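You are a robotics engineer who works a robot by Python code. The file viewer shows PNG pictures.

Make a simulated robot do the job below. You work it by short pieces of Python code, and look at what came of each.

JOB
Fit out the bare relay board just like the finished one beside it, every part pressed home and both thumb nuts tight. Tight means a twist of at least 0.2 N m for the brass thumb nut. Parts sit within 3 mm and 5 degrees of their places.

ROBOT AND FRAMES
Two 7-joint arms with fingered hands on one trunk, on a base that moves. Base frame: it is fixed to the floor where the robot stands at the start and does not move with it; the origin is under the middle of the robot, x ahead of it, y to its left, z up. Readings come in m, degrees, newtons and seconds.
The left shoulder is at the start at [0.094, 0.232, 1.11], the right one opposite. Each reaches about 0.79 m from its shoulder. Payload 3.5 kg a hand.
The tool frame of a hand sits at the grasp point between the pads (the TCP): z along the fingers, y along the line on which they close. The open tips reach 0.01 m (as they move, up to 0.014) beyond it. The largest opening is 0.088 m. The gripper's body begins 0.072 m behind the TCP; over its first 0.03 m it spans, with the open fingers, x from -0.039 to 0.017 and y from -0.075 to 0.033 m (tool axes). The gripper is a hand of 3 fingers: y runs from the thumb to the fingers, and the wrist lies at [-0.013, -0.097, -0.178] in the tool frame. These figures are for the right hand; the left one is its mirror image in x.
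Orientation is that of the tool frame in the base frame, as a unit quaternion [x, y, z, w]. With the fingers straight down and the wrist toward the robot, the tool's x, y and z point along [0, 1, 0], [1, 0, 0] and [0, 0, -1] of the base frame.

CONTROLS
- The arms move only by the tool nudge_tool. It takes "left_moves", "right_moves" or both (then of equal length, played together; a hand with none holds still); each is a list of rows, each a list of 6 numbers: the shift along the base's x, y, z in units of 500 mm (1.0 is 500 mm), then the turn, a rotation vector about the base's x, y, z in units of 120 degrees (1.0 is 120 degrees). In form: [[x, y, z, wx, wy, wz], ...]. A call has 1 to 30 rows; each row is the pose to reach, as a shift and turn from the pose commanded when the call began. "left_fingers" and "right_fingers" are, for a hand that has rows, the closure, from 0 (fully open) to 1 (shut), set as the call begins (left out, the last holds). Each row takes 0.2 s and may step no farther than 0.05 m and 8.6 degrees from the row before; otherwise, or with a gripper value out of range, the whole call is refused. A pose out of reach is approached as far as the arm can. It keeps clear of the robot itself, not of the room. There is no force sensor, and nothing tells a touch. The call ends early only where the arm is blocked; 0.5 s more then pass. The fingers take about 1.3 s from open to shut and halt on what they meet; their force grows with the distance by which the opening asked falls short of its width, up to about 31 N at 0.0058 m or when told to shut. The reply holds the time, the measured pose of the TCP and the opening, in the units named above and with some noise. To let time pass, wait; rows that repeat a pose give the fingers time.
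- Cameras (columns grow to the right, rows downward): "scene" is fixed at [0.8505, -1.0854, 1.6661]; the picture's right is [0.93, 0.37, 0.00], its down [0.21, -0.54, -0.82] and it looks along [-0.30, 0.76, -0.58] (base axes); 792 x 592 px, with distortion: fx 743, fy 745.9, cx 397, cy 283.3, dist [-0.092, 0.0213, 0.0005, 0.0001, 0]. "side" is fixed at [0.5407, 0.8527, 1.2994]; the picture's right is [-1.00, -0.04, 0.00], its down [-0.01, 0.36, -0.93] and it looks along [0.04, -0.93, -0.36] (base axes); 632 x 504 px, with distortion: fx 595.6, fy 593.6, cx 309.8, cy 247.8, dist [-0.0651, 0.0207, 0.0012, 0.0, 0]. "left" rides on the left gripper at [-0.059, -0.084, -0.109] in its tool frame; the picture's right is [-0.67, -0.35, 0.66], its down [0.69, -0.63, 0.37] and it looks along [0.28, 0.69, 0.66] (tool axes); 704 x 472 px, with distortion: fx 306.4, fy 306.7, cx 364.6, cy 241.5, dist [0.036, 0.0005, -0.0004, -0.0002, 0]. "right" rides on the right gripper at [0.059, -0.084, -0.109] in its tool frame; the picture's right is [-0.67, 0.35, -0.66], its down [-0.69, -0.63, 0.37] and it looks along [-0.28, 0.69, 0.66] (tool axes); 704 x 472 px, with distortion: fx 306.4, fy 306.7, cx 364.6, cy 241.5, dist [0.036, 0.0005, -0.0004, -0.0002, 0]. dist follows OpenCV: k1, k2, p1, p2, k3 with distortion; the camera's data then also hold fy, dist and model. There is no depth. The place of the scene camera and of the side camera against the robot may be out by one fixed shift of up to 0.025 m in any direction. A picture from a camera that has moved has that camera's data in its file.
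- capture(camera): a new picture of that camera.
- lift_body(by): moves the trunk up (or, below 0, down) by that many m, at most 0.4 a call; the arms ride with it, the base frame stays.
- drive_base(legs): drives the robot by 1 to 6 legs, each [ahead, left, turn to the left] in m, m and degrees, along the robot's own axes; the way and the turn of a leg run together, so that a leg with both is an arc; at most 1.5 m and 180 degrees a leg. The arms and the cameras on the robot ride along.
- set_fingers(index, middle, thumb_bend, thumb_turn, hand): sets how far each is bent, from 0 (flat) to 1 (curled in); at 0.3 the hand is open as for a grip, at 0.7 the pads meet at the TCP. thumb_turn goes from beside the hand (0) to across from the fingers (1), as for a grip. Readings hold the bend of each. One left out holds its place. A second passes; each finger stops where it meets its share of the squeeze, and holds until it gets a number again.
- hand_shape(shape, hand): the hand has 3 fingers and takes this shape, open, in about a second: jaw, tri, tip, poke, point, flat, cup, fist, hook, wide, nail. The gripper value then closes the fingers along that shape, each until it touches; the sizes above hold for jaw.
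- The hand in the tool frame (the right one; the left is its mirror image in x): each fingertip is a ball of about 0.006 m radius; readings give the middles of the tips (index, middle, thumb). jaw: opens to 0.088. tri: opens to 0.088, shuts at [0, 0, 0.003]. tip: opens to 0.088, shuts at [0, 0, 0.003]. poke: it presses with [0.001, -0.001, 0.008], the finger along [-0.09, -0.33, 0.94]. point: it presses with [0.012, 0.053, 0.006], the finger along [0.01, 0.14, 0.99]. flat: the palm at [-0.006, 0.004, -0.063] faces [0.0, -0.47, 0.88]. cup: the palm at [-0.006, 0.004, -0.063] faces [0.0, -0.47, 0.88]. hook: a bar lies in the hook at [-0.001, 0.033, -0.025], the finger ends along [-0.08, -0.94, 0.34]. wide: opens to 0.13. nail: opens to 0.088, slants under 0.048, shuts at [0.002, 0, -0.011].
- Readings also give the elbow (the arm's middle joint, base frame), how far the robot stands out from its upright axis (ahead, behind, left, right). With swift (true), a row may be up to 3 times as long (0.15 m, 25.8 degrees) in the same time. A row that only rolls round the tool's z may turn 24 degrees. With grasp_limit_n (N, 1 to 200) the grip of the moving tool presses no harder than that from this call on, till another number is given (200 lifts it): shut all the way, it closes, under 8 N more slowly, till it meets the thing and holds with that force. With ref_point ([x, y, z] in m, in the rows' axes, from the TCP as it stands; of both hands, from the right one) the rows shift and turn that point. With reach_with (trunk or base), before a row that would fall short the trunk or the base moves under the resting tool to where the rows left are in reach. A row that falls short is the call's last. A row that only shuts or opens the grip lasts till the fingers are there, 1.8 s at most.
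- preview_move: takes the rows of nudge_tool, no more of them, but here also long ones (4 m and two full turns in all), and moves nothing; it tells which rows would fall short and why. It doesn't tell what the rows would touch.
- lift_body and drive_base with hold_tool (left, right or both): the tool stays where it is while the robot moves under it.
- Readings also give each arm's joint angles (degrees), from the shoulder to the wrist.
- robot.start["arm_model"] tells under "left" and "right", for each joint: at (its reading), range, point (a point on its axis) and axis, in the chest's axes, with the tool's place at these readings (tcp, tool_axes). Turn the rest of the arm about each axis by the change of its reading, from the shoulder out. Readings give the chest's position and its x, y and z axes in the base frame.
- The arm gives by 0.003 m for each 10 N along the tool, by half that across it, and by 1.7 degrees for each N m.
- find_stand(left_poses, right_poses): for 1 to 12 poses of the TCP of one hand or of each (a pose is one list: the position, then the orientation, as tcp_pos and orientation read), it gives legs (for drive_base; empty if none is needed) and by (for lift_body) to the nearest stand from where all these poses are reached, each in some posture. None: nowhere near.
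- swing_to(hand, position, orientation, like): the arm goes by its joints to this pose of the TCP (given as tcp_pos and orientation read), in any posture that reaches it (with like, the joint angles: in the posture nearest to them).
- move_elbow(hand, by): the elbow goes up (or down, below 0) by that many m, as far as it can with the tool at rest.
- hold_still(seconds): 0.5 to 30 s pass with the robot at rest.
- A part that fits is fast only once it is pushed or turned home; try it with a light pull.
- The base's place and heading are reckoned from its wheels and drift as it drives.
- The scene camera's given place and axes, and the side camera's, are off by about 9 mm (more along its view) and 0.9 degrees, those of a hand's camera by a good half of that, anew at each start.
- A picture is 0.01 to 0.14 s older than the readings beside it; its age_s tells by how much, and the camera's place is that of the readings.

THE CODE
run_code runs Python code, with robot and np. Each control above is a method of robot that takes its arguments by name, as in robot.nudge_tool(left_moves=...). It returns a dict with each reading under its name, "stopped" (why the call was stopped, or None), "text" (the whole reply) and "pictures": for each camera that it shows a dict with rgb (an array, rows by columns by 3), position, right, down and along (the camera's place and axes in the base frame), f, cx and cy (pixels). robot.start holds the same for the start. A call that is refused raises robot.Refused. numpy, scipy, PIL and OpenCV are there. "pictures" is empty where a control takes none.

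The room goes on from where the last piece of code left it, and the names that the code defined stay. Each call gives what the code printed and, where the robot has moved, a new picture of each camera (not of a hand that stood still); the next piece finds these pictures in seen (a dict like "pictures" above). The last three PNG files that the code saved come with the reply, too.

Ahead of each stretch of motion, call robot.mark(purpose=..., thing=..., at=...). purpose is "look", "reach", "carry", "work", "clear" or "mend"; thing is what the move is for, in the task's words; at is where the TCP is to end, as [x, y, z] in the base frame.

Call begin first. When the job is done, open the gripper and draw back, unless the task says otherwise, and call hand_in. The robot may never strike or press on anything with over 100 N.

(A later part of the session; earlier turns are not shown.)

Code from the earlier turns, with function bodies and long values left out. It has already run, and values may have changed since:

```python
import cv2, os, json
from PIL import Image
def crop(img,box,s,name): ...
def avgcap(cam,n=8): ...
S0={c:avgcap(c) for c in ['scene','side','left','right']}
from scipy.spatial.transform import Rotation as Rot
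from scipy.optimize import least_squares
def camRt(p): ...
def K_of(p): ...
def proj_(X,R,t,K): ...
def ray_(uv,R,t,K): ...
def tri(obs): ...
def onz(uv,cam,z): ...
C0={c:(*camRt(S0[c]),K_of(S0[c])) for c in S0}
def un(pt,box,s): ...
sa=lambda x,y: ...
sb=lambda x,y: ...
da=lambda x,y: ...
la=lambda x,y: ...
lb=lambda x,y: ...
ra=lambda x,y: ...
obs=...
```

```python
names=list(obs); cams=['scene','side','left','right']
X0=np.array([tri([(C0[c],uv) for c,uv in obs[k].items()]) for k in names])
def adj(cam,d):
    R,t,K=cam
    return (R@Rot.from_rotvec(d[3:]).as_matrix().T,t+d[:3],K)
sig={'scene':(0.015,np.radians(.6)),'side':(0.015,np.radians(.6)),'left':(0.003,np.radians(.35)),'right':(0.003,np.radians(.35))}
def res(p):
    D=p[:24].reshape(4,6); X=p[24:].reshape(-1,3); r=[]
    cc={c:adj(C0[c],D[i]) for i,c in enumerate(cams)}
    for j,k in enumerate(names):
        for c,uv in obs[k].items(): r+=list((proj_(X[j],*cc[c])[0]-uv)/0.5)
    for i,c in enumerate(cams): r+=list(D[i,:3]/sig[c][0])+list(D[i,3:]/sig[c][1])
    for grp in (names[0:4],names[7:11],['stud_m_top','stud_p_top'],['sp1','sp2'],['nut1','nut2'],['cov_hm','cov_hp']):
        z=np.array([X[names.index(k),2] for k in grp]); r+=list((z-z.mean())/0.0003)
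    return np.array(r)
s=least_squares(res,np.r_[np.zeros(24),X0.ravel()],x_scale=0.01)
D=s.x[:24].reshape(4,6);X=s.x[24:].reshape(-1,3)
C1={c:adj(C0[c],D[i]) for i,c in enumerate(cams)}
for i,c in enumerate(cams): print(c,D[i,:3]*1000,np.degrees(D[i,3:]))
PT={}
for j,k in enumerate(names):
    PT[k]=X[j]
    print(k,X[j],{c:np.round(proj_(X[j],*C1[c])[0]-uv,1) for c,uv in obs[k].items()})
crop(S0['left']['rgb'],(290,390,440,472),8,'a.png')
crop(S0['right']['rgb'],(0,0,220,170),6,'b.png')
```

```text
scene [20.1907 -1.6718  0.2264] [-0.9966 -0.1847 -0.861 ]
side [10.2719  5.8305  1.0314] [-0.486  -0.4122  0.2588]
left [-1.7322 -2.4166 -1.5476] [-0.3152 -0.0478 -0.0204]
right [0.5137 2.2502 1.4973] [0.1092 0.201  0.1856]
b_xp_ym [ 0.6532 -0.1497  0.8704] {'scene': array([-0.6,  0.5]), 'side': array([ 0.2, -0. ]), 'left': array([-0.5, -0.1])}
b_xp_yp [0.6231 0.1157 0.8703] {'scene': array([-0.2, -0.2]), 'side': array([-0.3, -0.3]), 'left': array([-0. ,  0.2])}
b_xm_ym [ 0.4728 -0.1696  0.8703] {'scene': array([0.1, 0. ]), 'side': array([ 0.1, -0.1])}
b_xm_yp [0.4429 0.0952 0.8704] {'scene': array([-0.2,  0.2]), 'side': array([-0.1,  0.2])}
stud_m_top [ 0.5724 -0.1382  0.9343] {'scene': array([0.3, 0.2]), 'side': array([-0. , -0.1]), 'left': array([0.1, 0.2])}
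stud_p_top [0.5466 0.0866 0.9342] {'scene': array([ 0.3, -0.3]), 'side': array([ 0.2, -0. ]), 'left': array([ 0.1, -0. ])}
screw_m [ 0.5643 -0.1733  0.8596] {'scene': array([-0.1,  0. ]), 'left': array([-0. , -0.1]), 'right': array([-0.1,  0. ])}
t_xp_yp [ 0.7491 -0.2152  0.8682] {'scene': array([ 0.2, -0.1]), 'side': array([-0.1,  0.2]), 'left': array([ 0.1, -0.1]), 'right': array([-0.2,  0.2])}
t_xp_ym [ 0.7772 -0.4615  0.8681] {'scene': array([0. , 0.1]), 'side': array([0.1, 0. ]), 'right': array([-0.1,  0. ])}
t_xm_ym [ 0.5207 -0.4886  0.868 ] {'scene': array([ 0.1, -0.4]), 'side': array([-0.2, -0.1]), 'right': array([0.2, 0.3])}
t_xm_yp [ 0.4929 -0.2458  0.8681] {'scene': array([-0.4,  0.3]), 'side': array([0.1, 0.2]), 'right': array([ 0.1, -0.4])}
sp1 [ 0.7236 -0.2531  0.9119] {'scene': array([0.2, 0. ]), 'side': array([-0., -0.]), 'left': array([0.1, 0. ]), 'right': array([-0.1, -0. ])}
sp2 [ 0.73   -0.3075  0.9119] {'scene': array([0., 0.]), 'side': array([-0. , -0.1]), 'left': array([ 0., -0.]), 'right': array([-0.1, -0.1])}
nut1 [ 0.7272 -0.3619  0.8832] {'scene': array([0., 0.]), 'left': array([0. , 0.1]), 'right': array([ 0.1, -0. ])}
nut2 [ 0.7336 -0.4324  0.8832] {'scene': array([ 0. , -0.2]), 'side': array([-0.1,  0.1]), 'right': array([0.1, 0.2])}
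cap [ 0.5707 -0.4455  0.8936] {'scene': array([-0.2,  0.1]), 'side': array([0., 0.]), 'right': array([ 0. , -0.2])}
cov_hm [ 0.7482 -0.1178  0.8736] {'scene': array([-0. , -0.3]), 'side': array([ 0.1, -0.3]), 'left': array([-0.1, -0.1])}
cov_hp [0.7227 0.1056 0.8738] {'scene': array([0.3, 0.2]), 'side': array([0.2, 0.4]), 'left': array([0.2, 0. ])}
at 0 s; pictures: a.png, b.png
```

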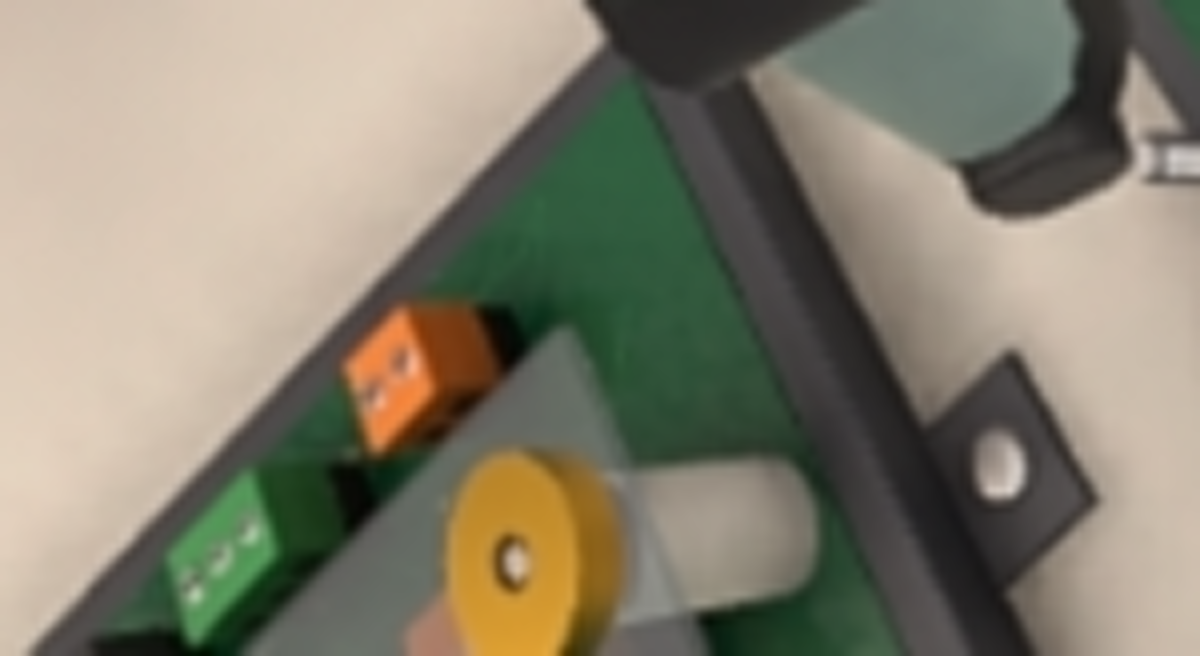

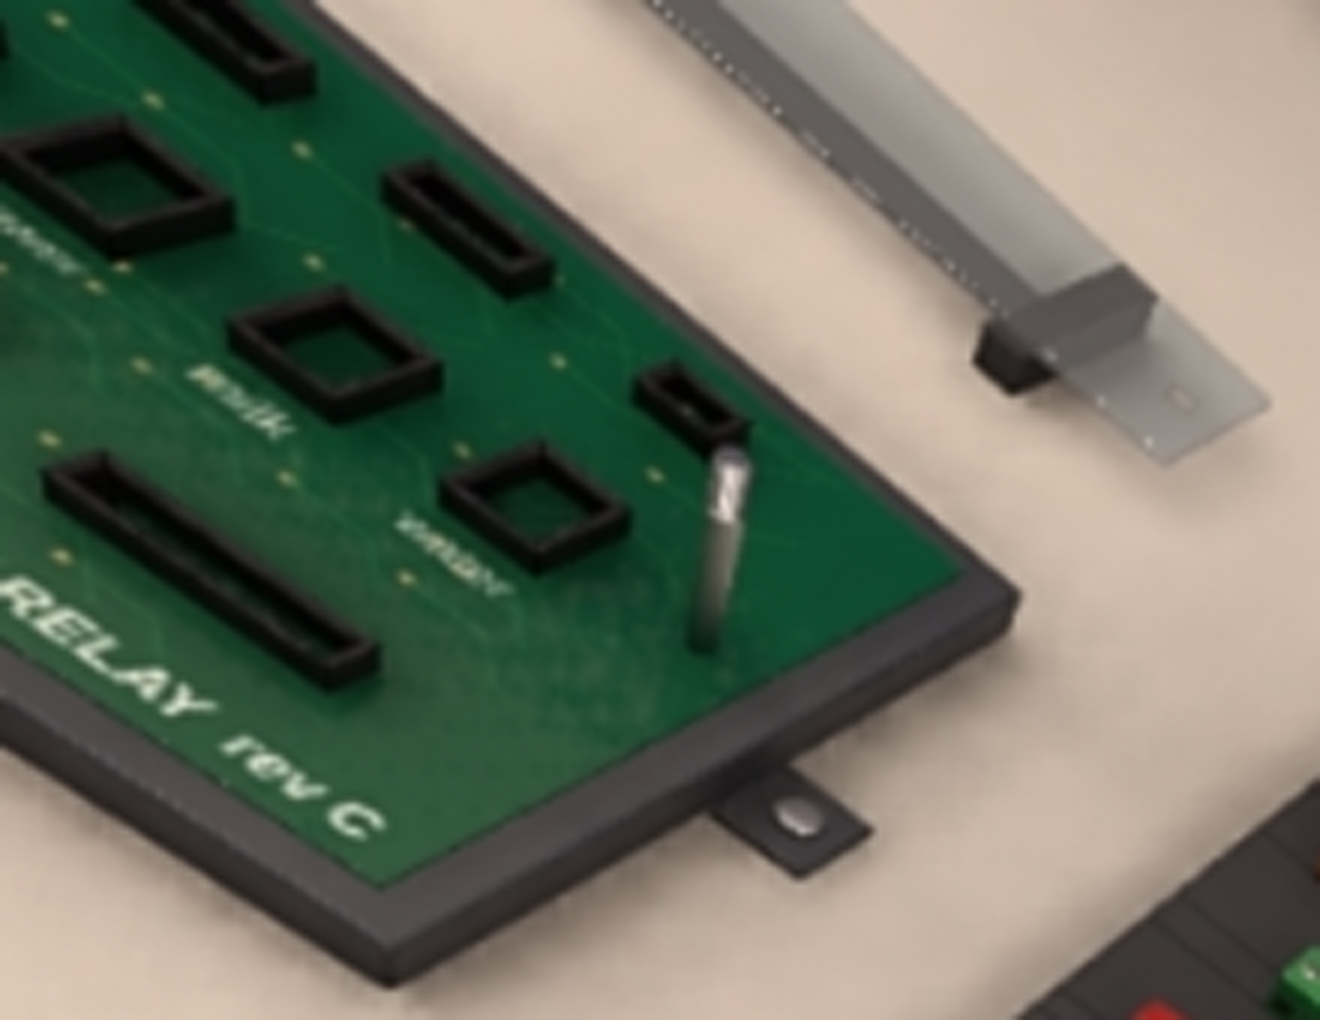

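```python
yaw=np.radians(6.4)
def Rz(a): return Rot.from_rotvec([0,0,a]).as_matrix()
B0=np.mean([PT[k] for k in names[:4]],0); print(B0)
def toB(X): 
    Y=(np.atleast_2d(X)-[B0[0],B0[1],0])@Rz(yaw); return Y
def fromB(U): return np.atleast_2d(U)@Rz(yaw).T+[B0[0],B0[1],0]
for k in names: print(k,toB(PT[k])[0]*1000)
rb=lambda x,y:un((x,y),(0,0),6)
dc=lambda x,y:un((x,y),(265,325),6)
def T(name,**o):
    X=tri([(C1[c],uv) for c,uv in o.items()])
    print(name,np.round(toB(X)[0]*1000,1),{c:np.round(proj_(X,*C1[c])[0]-uv,1) for c,uv in o.items()})
    return X
T('water xp ym',left=la(880,434),right=rb(629,510))
T('water xp yp',left=la(826,484),right=rb(541,442))
T('water xm ym',left=la(978,499),right=rb(538,548))
T('water xm yp',left=la(919,553),right=rb(441,482))
T('ctl xp ym',left=la(1185,613),right=rb(379,645))
T('ctl xm ym',left=la(1246,652),right=rb(331,667))
T('ctl xm yp',left=la(1068,796),right=rb(44,472))
T('ctl xp yp',left=la(1014,751),right=rb(103,452))
T('via',left=la(942,647),right=rb(287,479))
T('via',left=la(1033,586),right=rb(406,577))
T('via',left=la(796,421),right=rb(655,474))
T('studbase',left=la(1012,402),right=rb(704,645))
# relay orange 1
T('R1 xp yp',left=lb(459,808),right=ra(657,170),scene=sb(889,125))
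T('R1 xp ym',left=lb(551,713),right=ra(719,224),scene=sb(883,167))
T('R1 xm ym',left=lb(718,752),right=ra(660,278),scene=sb(791,158))
T('R1 xm yp',left=lb(619,848),right=ra(599,220),scene=sb(802,116))
T('R1 xm yp bot',left=lb(625,937),right=ra(571,266))
for n,a,b in [('F50 xp yp',(545,100),(403,401)),('F50 xm ym',(500,154),(492,499)),('G1 xp yp',(684,156),(565,345)),('G1 xm ym',(622,203),(615,438)),
 ('ctl xp yp',(410,119),(341,555)),('ctl xm ym',(302,225),(485,741)),('rad xp yp',(330,323),(680,789)),('rad xm ym',(227,395),(743,914)),
 ('O2 xp yp',(610,399),(894,606)),('O2 xm ym',(546,433),(906,676))]:
    T(n,scene=sb(*a),right=ra(*b))
```

```text
[ 0.548  -0.0271  0.8704]
b_xp_ym [  90.9187 -133.5833  870.392 ]
b_xp_yp [ 90.5592 133.5512 870.2532]
b_xm_ym [ -90.6358 -133.19    870.3372]
b_xm_yp [-90.8422 133.222  870.4342]
stud_m_top [  11.8436 -113.1652  934.2964]
stud_p_top [ 11.2834 113.1718 934.2231]
screw_m [  -0.0786 -147.1049  859.6294]
t_xp_yp [ 178.8761 -209.3751  868.1866]
t_xp_ym [ 179.3228 -457.2654  868.1463]
t_xm_ym [ -78.6081 -455.602   868.033 ]
t_xm_yp [ -79.1155 -211.1777  868.147 ]
sp1 [ 149.2789 -244.1865  911.8932]
sp2 [ 149.6229 -298.9122  911.8781]
nut1 [ 140.7927 -352.6511  883.1793]
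nut2 [ 139.2309 -423.431   883.1521]
cap [ -24.0922 -418.3339  893.6344]
cov_hm [ 188.8598 -112.4645  873.581 ]
cov_hp [188.4152 112.3484 873.8322]
water xp ym [ 24.1 -87.4 881.5] {'left': array([-0.1, -0.4]), 'right': array([-0.4,  0. ])}
water xp yp [ 24.  -69.  881.4] {'left': array([-0.1, -0.4]), 'right': array([-0.4,  0. ])}
water xm ym [ -1.  -87.7 882.8] {'left': array([-0.4, -1.1]), 'right': array([-1.1,  0. ])}
water xm yp [ -1.1 -69.  881.1] {'left': array([-0.3, -0.9]), 'right': array([-0.9, -0. ])}
ctl xp ym [-42.4 -91.8 881.1] {'left': array([-0.3, -0.7]), 'right': array([-0.7, -0. ])}
ctl xm ym [-53.3 -92.1 881.4] {'left': array([-0.5, -1.1]), 'right': array([-1.1, -0. ])}
ctl xm yp [-53.8 -45.4 881.2] {'left': array([-0.3, -0.8]), 'right': array([-0.9, -0.1])}
ctl xp yp [-42.5 -45.4 881.3] {'left': array([-0.1, -0.3]), 'right': array([-0.3, -0. ])}
via [-17.3 -54.4 872.5] {'left': array([-0.1, -0.4]), 'right': array([-0.4, -0. ])}
via [-20.  -78.7 873.3] {'left': array([-0.1, -0.3]), 'right': array([-0.3, -0. ])}
via [ 43.4 -78.6 873.3] {'left': array([-0.1, -0.3]), 'right': array([-0.3,  0. ])}
studbase [  12.2 -113.2  873.3] {'left': array([-0.4, -0.9]), 'right': array([-0.8,  0.1])}
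R1 xp yp [ 108.1 -228.1  898.9] {'left': array([-0.2, -0.5]), 'right': array([-0.4, -0.3]), 'scene': array([-0.2,  0.4])}
R1 xp ym [ 108.8 -248.3  898.9] {'left': array([-0.7, -0.4]), 'right': array([-0.3, -0.6]), 'scene': array([-0.8,  0.7])}
R1 xm ym [  80.9 -248.6  897. ] {'left': array([0.3, 0.6]), 'right': array([ 0.4, -0.8]), 'scene': array([-0.5,  0.5])}
R1 xm yp [  81.  -228.8  897.6] {'left': array([0. , 0.3]), 'right': array([ 0.2, -0.3]), 'scene': array([-0.2,  0.2])}
R1 xm yp bot [  81.7 -227.9  872.4] {'left': array([-0.4, -0.8]), 'right': array([-0.6,  0.2])}
F50 xp yp [  -0.5 -230.3  888.3] {'scene': array([-0.1,  0.1]), 'right': array([-0. , -0.2])}
F50 xm ym [  -8.  -259.5  889.1] {'scene': array([-0.3,  0.3]), 'right': array([-0. , -0.4])}
G1 xp yp [  47.2 -244.2  887.2] {'scene': array([-0.2,  0.2]), 'right': array([-0. , -0.3])}
G1 xm ym [  33.2 -268.8  886.7] {'scene': array([-0.1,  0.1]), 'right': array([-0. , -0.1])}
ctl xp yp [ -41.8 -244.9  882.9] {'scene': array([-0.8,  0.7]), 'right': array([-0. , -1.1])}
ctl xm ym [ -60.8 -296.5  881.4] {'scene': array([-0.,  0.]), 'right': array([-0., -0.])}
rad xp yp [ -40.5 -337.5  883.4] {'scene': array([-0.4,  0.3]), 'right': array([-0. , -0.4])}
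rad xm ym [ -60.5 -369.9  882.1] {'scene': array([ 0.8, -0.5]), 'right': array([0. , 0.9])}
O2 xp yp [  48.  -351.4  888. ] {'scene': array([-0.2,  0.2]), 'right': array([-0. , -0.2])}
O2 xm ym [  32.7 -366.1  885.1] {'scene': array([-0.1,  0.1]), 'right': array([-0. , -0.1])}
at 0 s; pictures: none, as the robot has not moved
```

```python
from PIL import ImageDraw
def ortho(img,cam,z,u0,u1,v0,v1,ppm=5,grid=10):
    # picture: right = -v, down = -u (as seen by the robot)
    us=np.arange(u1,u0,-1/ppm); vs=np.arange(v1,v0,-1/ppm)
    VV,UU=np.meshgrid(vs,us)
    X=fromB(np.c_[UU.ravel(),VV.ravel(),np.full(UU.size,z)]/1000)
    uv=proj_(X,*cam).reshape(*UU.shape,2).astype(np.float32)
    o=cv2.remap(img,uv[...,0],uv[...,1],cv2.INTER_CUBIC)
    im=Image.fromarray(o); d=ImageDraw.Draw(im)
    if grid:
      for u in range(int(np.ceil(u0/grid))*grid,int(u1)+1,grid):
        y=(u1-u)*ppm; d.line([0,y,12,y],fill=(255,255,0)); d.text((14,y-5),str(u),fill=(255,255,0))
        for v in range(int(np.ceil(v0/grid))*grid,int(v1)+1,grid):
            x=(v1-v)*ppm; d.point([(x,y),(x+1,y),(x,y+1),(x+1,y+1)],fill=(255,255,0))
      for v in range(int(np.ceil(v0/grid))*grid,int(v1)+1,grid):
        x=(v1-v)*ppm; d.line([x,0,x,12],fill=(255,255,0)); d.text((x-8,14),str(v),fill=(255,255,0))
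    return im
def gam(a,g=0.6): return (255*(a/255.)**g).astype(np.uint8)
ortho(gam(S0['left']['rgb']),C1['left'],881.3,-95,95,-135,135).save('a.png')
ortho(gam(S0['scene']['rgb']),C1['scene'],887,-85,185,-460,-205).save('b.png')
ortho(gam(S0['right']['rgb']),C1['right'],887,-85,185,-460,-205).save('c.png')
```

```text
at 0 s; pictures: a.png, b.png, c.png
```

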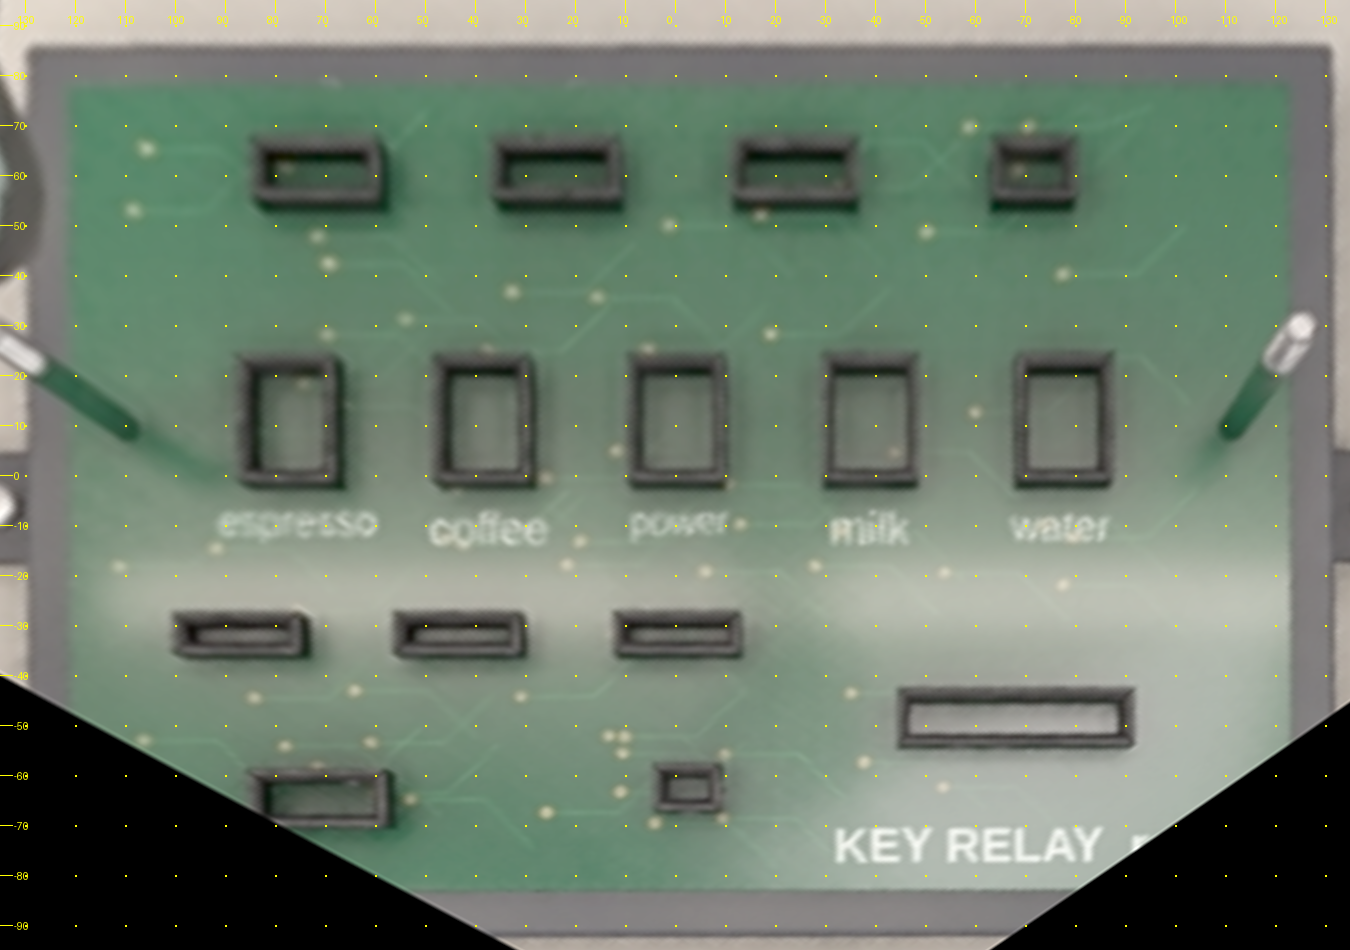

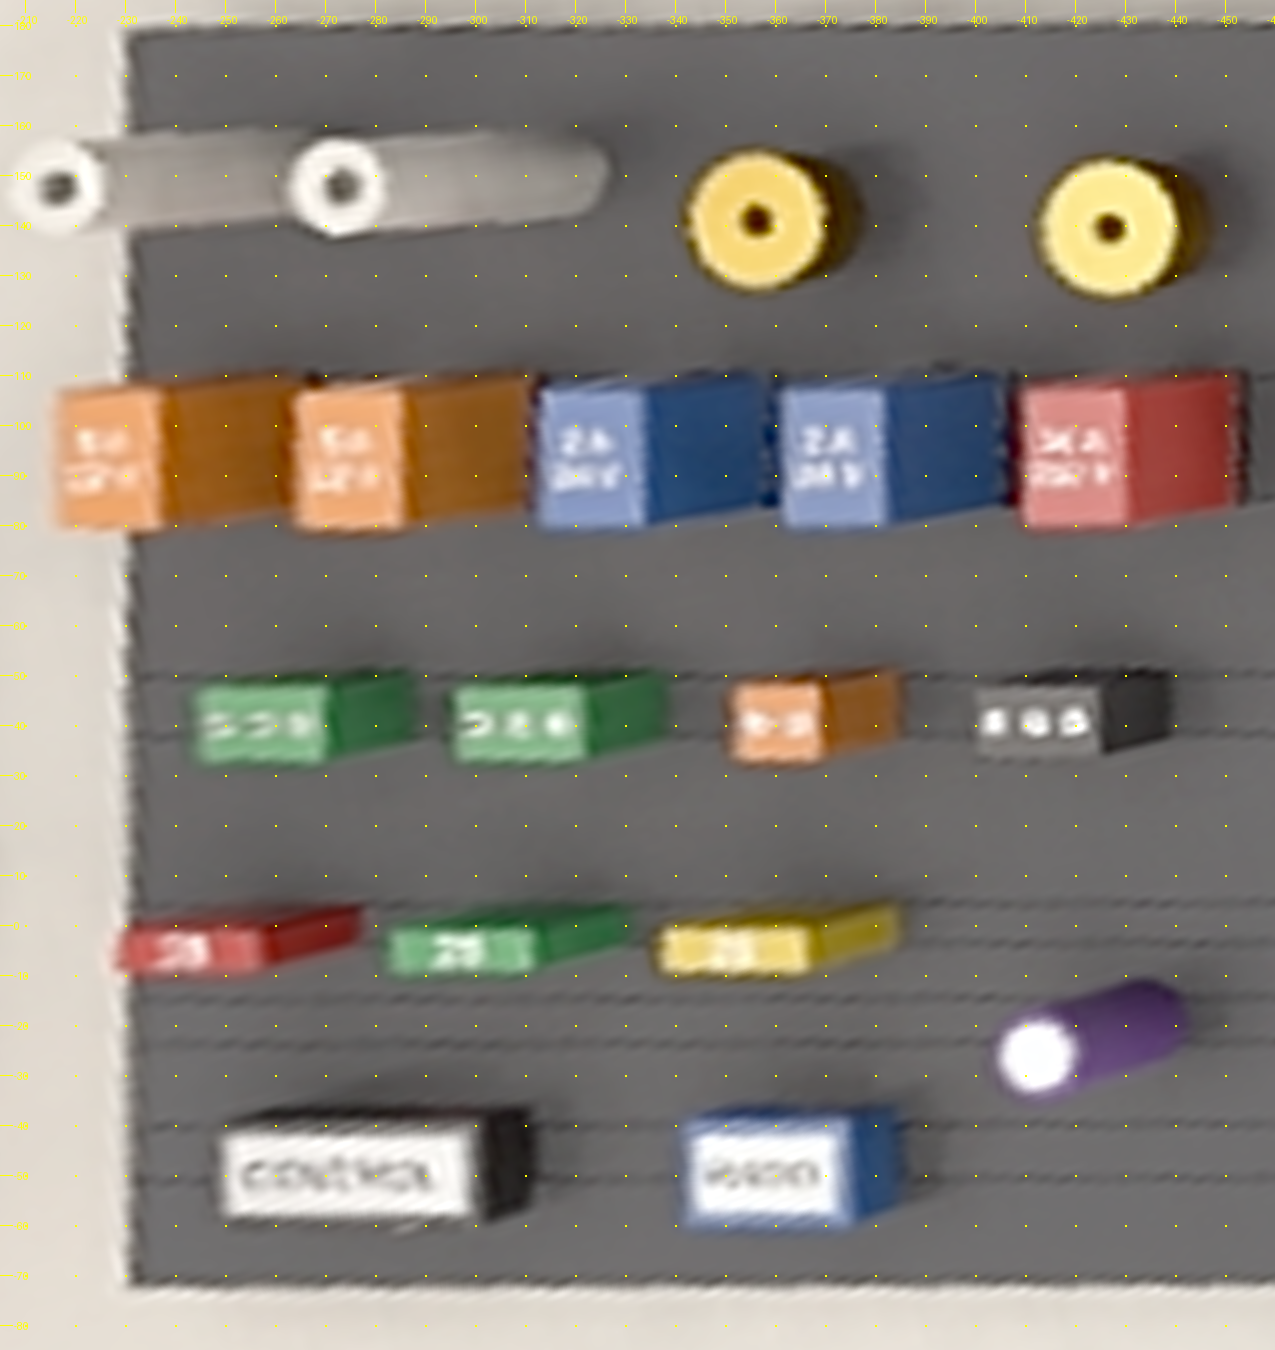

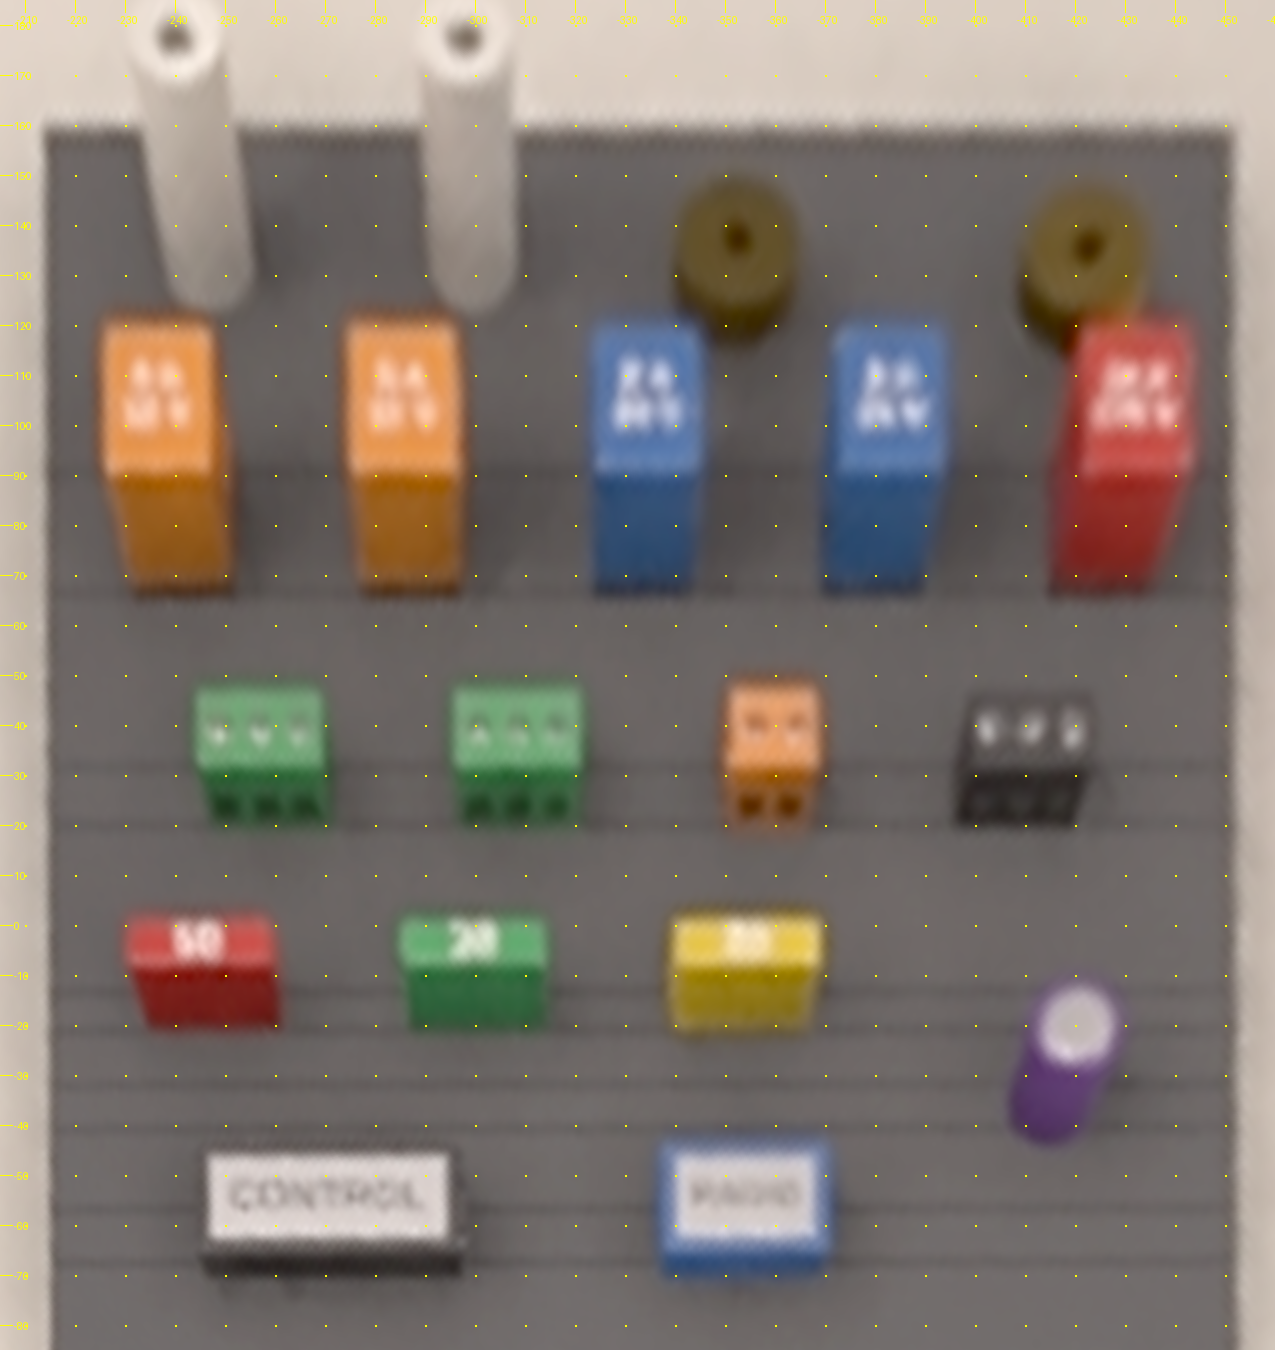

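```python
R0=Rot.from_quat([np.sqrt(.5),np.sqrt(.5),0,0])
def Rd(deg): return Rot.from_rotvec([0,0,np.radians(deg)])*R0
cmd={'left':[np.array(robot.start['left_tcp_pos'],float),R0],'right':[np.array(robot.start['right_tcp_pos'],float),R0]}
def rows_of(hand,poses):
    p0,Q0=cmd[hand]
    return [list(map(float,np.r_[(np.array(p)-p0)/0.5,(Q*Q0.inv()).as_rotvec()/np.radians(120)])) for p,Q in poses]
W=lambda u,v,z: fromB([u/1000,v/1000,z/1000])[0]
for n,(u,v,z) in dict(ctl=(-51,-271,880),nut2=(139,-423,880),sp1=(149,-244,905),rad=(-64,71,890),studp=(11,113,930),cov=(188,0,876),t=(61,72,895)).items():
    r=robot.preview_move(right_moves=rows_of('right',[(W(u,v,z+80),Rd(6.4)),(W(u,v,z),Rd(6.4))]))
    print(n,r['text'])
r=robot.preview_move(left_moves=rows_of('left',[(np.array([0.42,0.36,1.06]),Rd(-25))])); print(r['text'])
# finished board
for n,o in dict(nutm=dict(side=dc(412,71),scene=un((545,470),(400,120),7),left=un((513,563),(290,390),8)),nutp=dict(side=dc(570,811),scene=un((655,140),(400,120),7))).items(): T(n,**o)
print(robot.start['text'])
print(robot.start['right_orientation'],robot.start['right_tcp_pos'])
```

```text
ctl every row is in reach
right fingertips at the last pose, as now bent (base frame): [[0.575, -0.29, 0.88], [0.578, -0.304, 0.879], [0.477, -0.306, 0.881]]
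nut2 every row is in reach
right fingertips at the last pose, as now bent (base frame): [[0.781, -0.42, 0.88], [0.783, -0.433, 0.879], [0.683, -0.436, 0.881]]
sp1 every row is in reach
right fingertips at the last pose, as now bent (base frame): [[0.771, -0.241, 0.905], [0.773, -0.254, 0.904], [0.673, -0.257, 0.906]]
rad every row is in reach
right fingertips at the last pose, as now bent (base frame): [[0.524, 0.049, 0.89], [0.527, 0.035, 0.889], [0.426, 0.033, 0.891]]
studp right hand would fall short: row 1 (row 1: the arm would meet the other arm; short by 0.16 m and 2.0 degrees; another posture of the arm reaches the last pose; with reach_with the robot looks for a place from which the rows are in reach)
right fingertips at the last pose, as now bent (base frame): [[0.594, 0.099, 0.93], [0.596, 0.085, 0.929], [0.496, 0.083, 0.931]]
cov right hand would fall short: row 1, 2 (row 1: the arm would meet the other arm; short by 0.071 m and 0.0 degrees; another posture of the arm reaches the last pose; with reach_with the robot looks for a place from which the rows are in reach)
right fingertips at the last pose, as now bent (base frame): [[0.782, 0.006, 0.876], [0.785, -0.008, 0.875], [0.685, -0.01, 0.877]]
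t right hand would fall short: row 1, 2 (row 1: the arm would meet the other arm; short by 0.11 m and 1.0 degrees; another posture of the arm reaches the last pose; with reach_with the robot looks for a place from which the rows are in reach)
right fingertips at the last pose, as now bent (base frame): [[0.648, 0.064, 0.895], [0.651, 0.05, 0.894], [0.55, 0.048, 0.896]]
every row is in reach
left fingertips at the last pose, as now bent (base frame): [[0.46, 0.336, 1.06], [0.467, 0.348, 1.059], [0.373, 0.382, 1.061]]
nutm [ 31.  231.9 935.8] {'side': array([-0.1,  0. ]), 'scene': array([ 0. , -0.1]), 'left': array([0.2, 0.1])}
nutp [ 30.6 457.1 935.8] {'side': array([ 0.2, -0. ]), 'scene': array([0.1, 0. ])}
time_s: 0.0
left_tcp_pos: [0.5425, -0.0173, 1.1523]
left_orientation: [0.707, 0.707, 0.0, -0.002]
left_grip_width: 0.0878
left_shape: jaw
left_bend: [0.3, 0.3, 0.3, 0.97]
left_fingertips: [[-0.0052, 0.0497, 0.0021], [0.0081, 0.0493, 0.0022], [0.0001, -0.0504, 0.0005]]
left_joint angles: [112.5, 30.9, -48.0, 84.1, 116.1, -139.1, 120.8]
left_elbow: [0.3832, 0.2403, 1.1927]
right_tcp_pos: [0.3556, -0.437, 1.2135]
right_orientation: [0.707, 0.707, 0.0, 0.0]
right_grip_width: 0.0874
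right_shape: jaw
right_bend: [0.3, 0.3, 0.3, 0.97]
right_fingertips: [[0.0057, 0.0487, 0.0016], [-0.0086, 0.0505, 0.0033], [0.0002, -0.0506, 0.0005]]
right_joint angles: [60.1, 146.6, -30.7, 105.2, 161.2, -81.0, 24.7]
right_elbow: [-0.0133, -0.4353, 1.2976]
trunk travel left (down, up): [-0.175, 0.28]
robot x, y, heading: [0.0002, 0.0009, -0.3]
stands out: [0.606, 0.23, 0.31, 0.514]
chest position: [0.0349, -0.002, 1.0944]
chest axes: [[0.9782, 0.0003, -0.2077], [0.0, 1.0, 0.0014], [0.2077, -0.0014, 0.9782]]
[0.707, 0.707, 0.0, 0.0] [0.3556, -0.437, 1.2135]
at 0 s; pictures: scene, side
```

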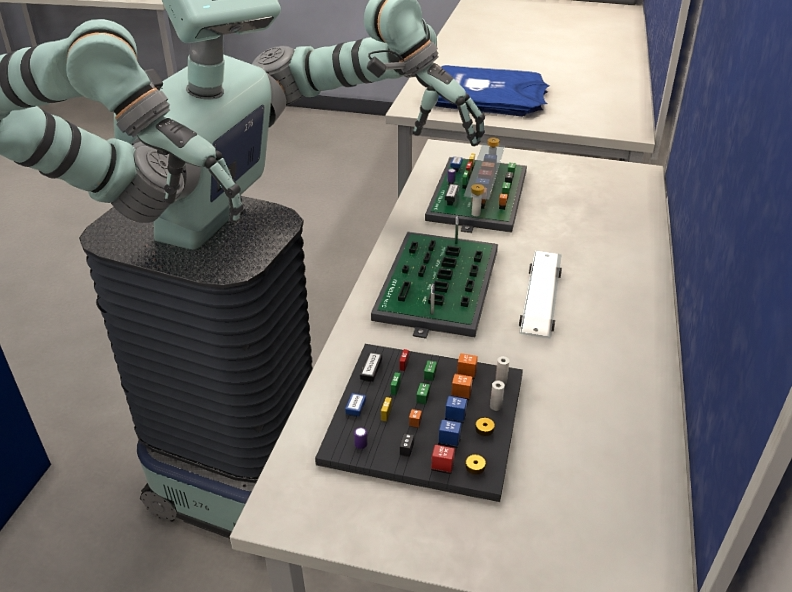

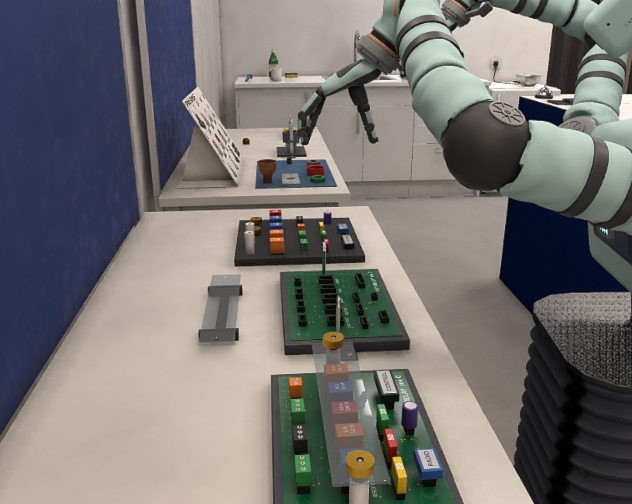

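```python
from scipy.spatial.transform import Slerp
LOG=[]
def smooth_path(pts,blend=0.03):
    # polyline with rounded corners, densely sampled
    pts=[np.array(p,float) for p in pts]; out=[pts[0]]
    for i in range(1,len(pts)-1):
        a,b,c=pts[i-1],pts[i],pts[i+1]
        la_,lc=np.linalg.norm(a-b),np.linalg.norm(c-b)
        bl=blend[i-1] if np.ndim(blend) else blend
        da_=min(bl,la_*(0.5 if i>1 else 0.95)); dc_=min(bl,lc*(0.5 if i<len(pts)-2 else 0.95))
        s=b+(a-b)/la_*da_; e=b+(c-b)/lc*dc_
        for t in np.linspace(0,1,20): out.append((1-t)**2*s+2*t*(1-t)*b+t*t*e)
    out.append(pts[-1]); return np.array(out)
def prof(n,ramp=0.35):
    t=np.linspace(0,1,2001); v=np.minimum(1,np.minimum(t,1-t)/ramp); v=np.sin(v*np.pi/2)
    s=np.cumsum(v); s=(s-s[0])/(s[-1]-s[0]); return np.interp(np.arange(1,n+1)/n,t,s)
def plan(hand,pts,Q=None,step=0.042,blend=0.03,n=None,rstep=7.5,nmin=2,rwin=(0,1)):
    p0,Q0=cmd[hand]; Q=Q0 if Q is None else Q
    path=smooth_path([p0]+list(pts),blend)
    s=np.r_[0,np.cumsum(np.linalg.norm(np.diff(path,axis=0),axis=1))]; L=s[-1]
    rv=(Q*Q0.inv()).as_rotvec(); A=np.degrees(np.linalg.norm(rv))
    g=lambda f:np.clip((f-rwin[0])/(rwin[1]-rwin[0]),0,1)
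    if n is None:
        n=nmin
        while np.diff(np.r_[0,prof(n)]).max()*L>step or np.diff(np.r_[0,g(prof(n))]).max()*A>rstep: n+=1
    f=prof(n)
    return [(np.array([np.interp(x*L,s,path[:,k]) for k in range(3)]) if L>1e-9 else path[-1],Rot.from_rotvec(rv*g(x))*Q0) for x in f]
last={}
def go(right=None,left=None,rf=None,lf=None,quiet=False,**kw):
    a=dict(kw)
    if right is not None: a['right_moves']=rows_of('right',right)
    if left is not None: a['left_moves']=rows_of('left',left)
    if rf is not None: a['right_fingers']=float(rf)
    if lf is not None: a['left_fingers']=float(lf)
    r=robot.nudge_tool(**a)
    for h,ps in (('right',right),('left',left)):
        if ps is not None: cmd[h]=[np.array(ps[-1][0]),ps[-1][1]]
    last.clear(); last.update(r)
    h='right' if right is not None else 'left'
    e=(np.array(r[h+'_tcp_pos'])-cmd[h][0])@Rz(yaw)*1000
    er=np.degrees((Rot.from_quat(r[h+'_orientation'])*cmd[h][1].inv()).as_rotvec())@Rz(yaw)
    LOG.append(dict(cmd=(cmd[h][0].copy(),cmd[h][1]),r={k:v for k,v in r.items() if k!='pictures'},e=e,er=er))
    if not quiet or r['stopped']: print('t=%.1f'%r['time_s'],'stop',r['stopped'],'cmdB',np.round(toB(cmd[h][0])[0]*1000,1),'err',np.round(e,1),'rot',np.round(er,2),'w',r[h+'_grip_width'])
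    return r
clo=lambda w_mm:1-w_mm/88.
YAW=6.4
tgt=W(-51,-270,955)
robot.mark(purpose='reach',thing='CONTROL module',at=list(map(float,W(-51,-270,880))))
pr=plan('right',[tgt+[0,0,0.07],tgt],Rd(YAW),blend=0.06,n=14)
pl=plan('left',[[0.42,0.36,1.06]],Rd(-25),n=14)
r=go(right=pr,left=pl,rf=clo(36))
print(r['text']); print(r['pictures'].keys())
```

```text
t=4.1 stop None cmdB [ -51. -270.  955.] err [0.1 2.2 2. ] rot [0.01 0.16 0.09] w 0.0346
time_s: 4.1
left_tcp_pos: [0.4182, 0.3616, 1.0601]
left_orientation: [0.843, 0.538, 0.0, 0.002]
left_grip_width: 0.0878
left_shape: jaw
left_bend: [0.3, 0.3, 0.3, 0.97]
left_fingertips: [[-0.0052, 0.0497, 0.0021], [0.0081, 0.0493, 0.0022], [0.0001, -0.0504, 0.0005]]
left_joint angles: [33.7, 69.0, 28.4, 121.0, 136.9, -134.3, 61.9]
left_elbow: [0.1859, 0.5125, 1.0165]
right_tcp_pos: [0.5273, -0.2989, 0.957]
right_orientation: [0.666, 0.746, -0.001, -0.001]
right_grip_width: 0.0346
right_shape: jaw
right_bend: [0.54, 0.54, 0.54, 1.0]
right_fingertips: [[0.0046, 0.0245, 0.0033], [-0.0086, 0.0244, 0.0036], [-0.0002, -0.0247, 0.0031]]
right_joint angles: [51.6, 79.5, -25.2, 117.4, 93.2, -89.5, 68.1]
right_elbow: [0.2182, -0.5107, 1.0723]
left joints allow a turn about the tool's z of: [50.0, -80.0]
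right joints allow a turn about the tool's z of: [70.0, -100.0]
trunk travel left (down, up): [-0.175, 0.28]
robot x, y, heading: [0.0002, 0.0009, -0.3]
stands out: [0.581, 0.23, 0.588, 0.58]
chest position: [0.0343, 0.0002, 1.0957]
chest axes: [[0.9784, 0.0, -0.2066], [0.0, 1.0, -0.0002], [0.2066, 0.0002, 0.9784]]
dict_keys([])
at 4 s; pictures: scene, right, left, side
```

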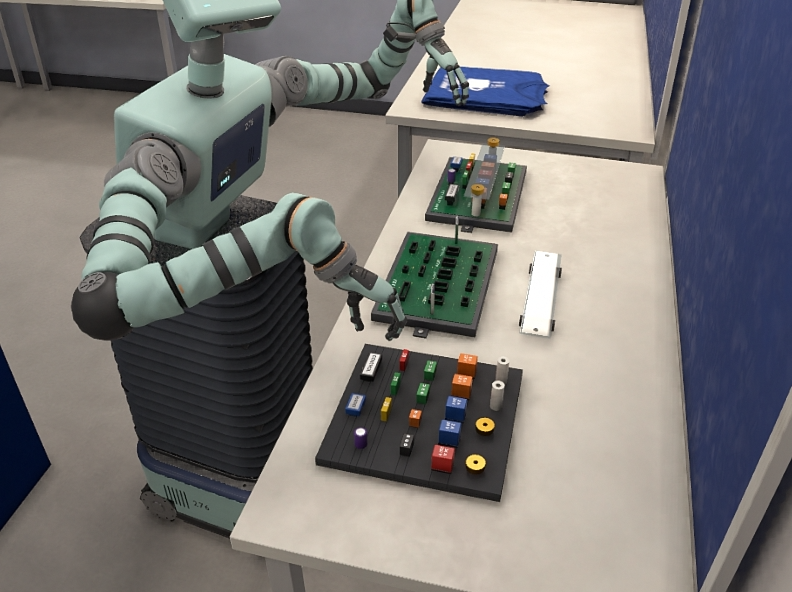

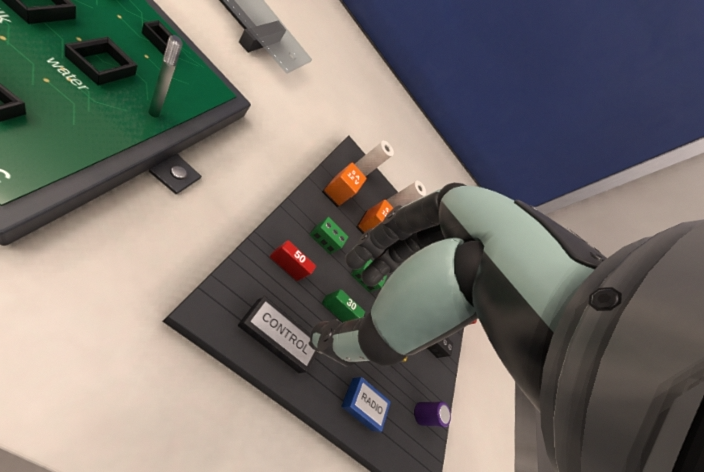

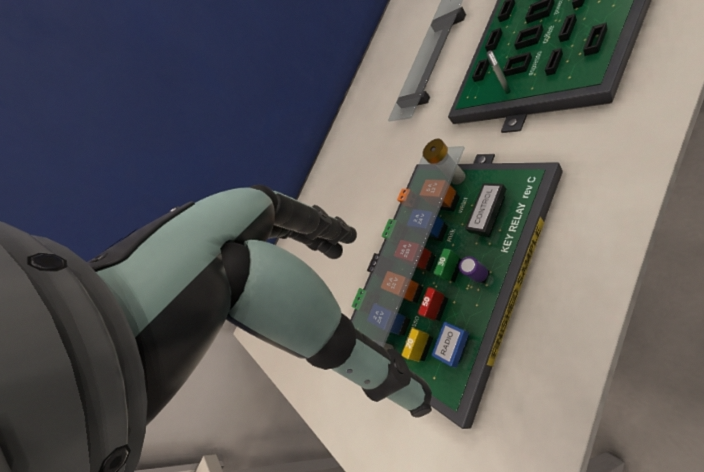

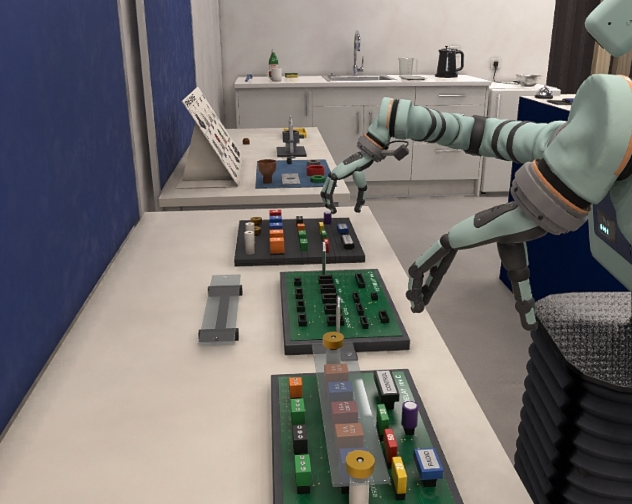

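```python
S1={c:avgcap(c,6) for c in ['scene','side','left','right']}
for i in range(4):
    p=robot.capture(camera='right')['pictures']['right']; print(p['position'],p['right'],p['along'])
print(seen['right']['position'],seen['right']['right'],seen['right']['along'])
crop(gam(S1['left']['rgb'],0.7),(335,130,570,440),4,'a.png')
crop(S1['side']['rgb'],(310,90,430,230),8,'b.png')
crop(gam(S1['right']['rgb'],0.7),(220,120,480,440),4,'c.png')
```

```text
[ 0.4375 -0.2503  1.0684] [ 0.4214 -0.627   0.6552] [ 0.7217 -0.2056 -0.661 ]
[ 0.4375 -0.2503  1.0684] [ 0.4214 -0.627   0.6552] [ 0.7217 -0.2056 -0.661 ]
[ 0.4375 -0.2503  1.0684] [ 0.4214 -0.627   0.6552] [ 0.7217 -0.2056 -0.661 ]
[ 0.4375 -0.2503  1.0684] [ 0.4214 -0.627   0.6552] [ 0.7217 -0.2056 -0.661 ]
[ 0.4375 -0.2503  1.0684] [ 0.4214 -0.627   0.6552] [ 0.7217 -0.2056 -0.661 ]
at 4 s; pictures: a.png, b.png, c.png
```

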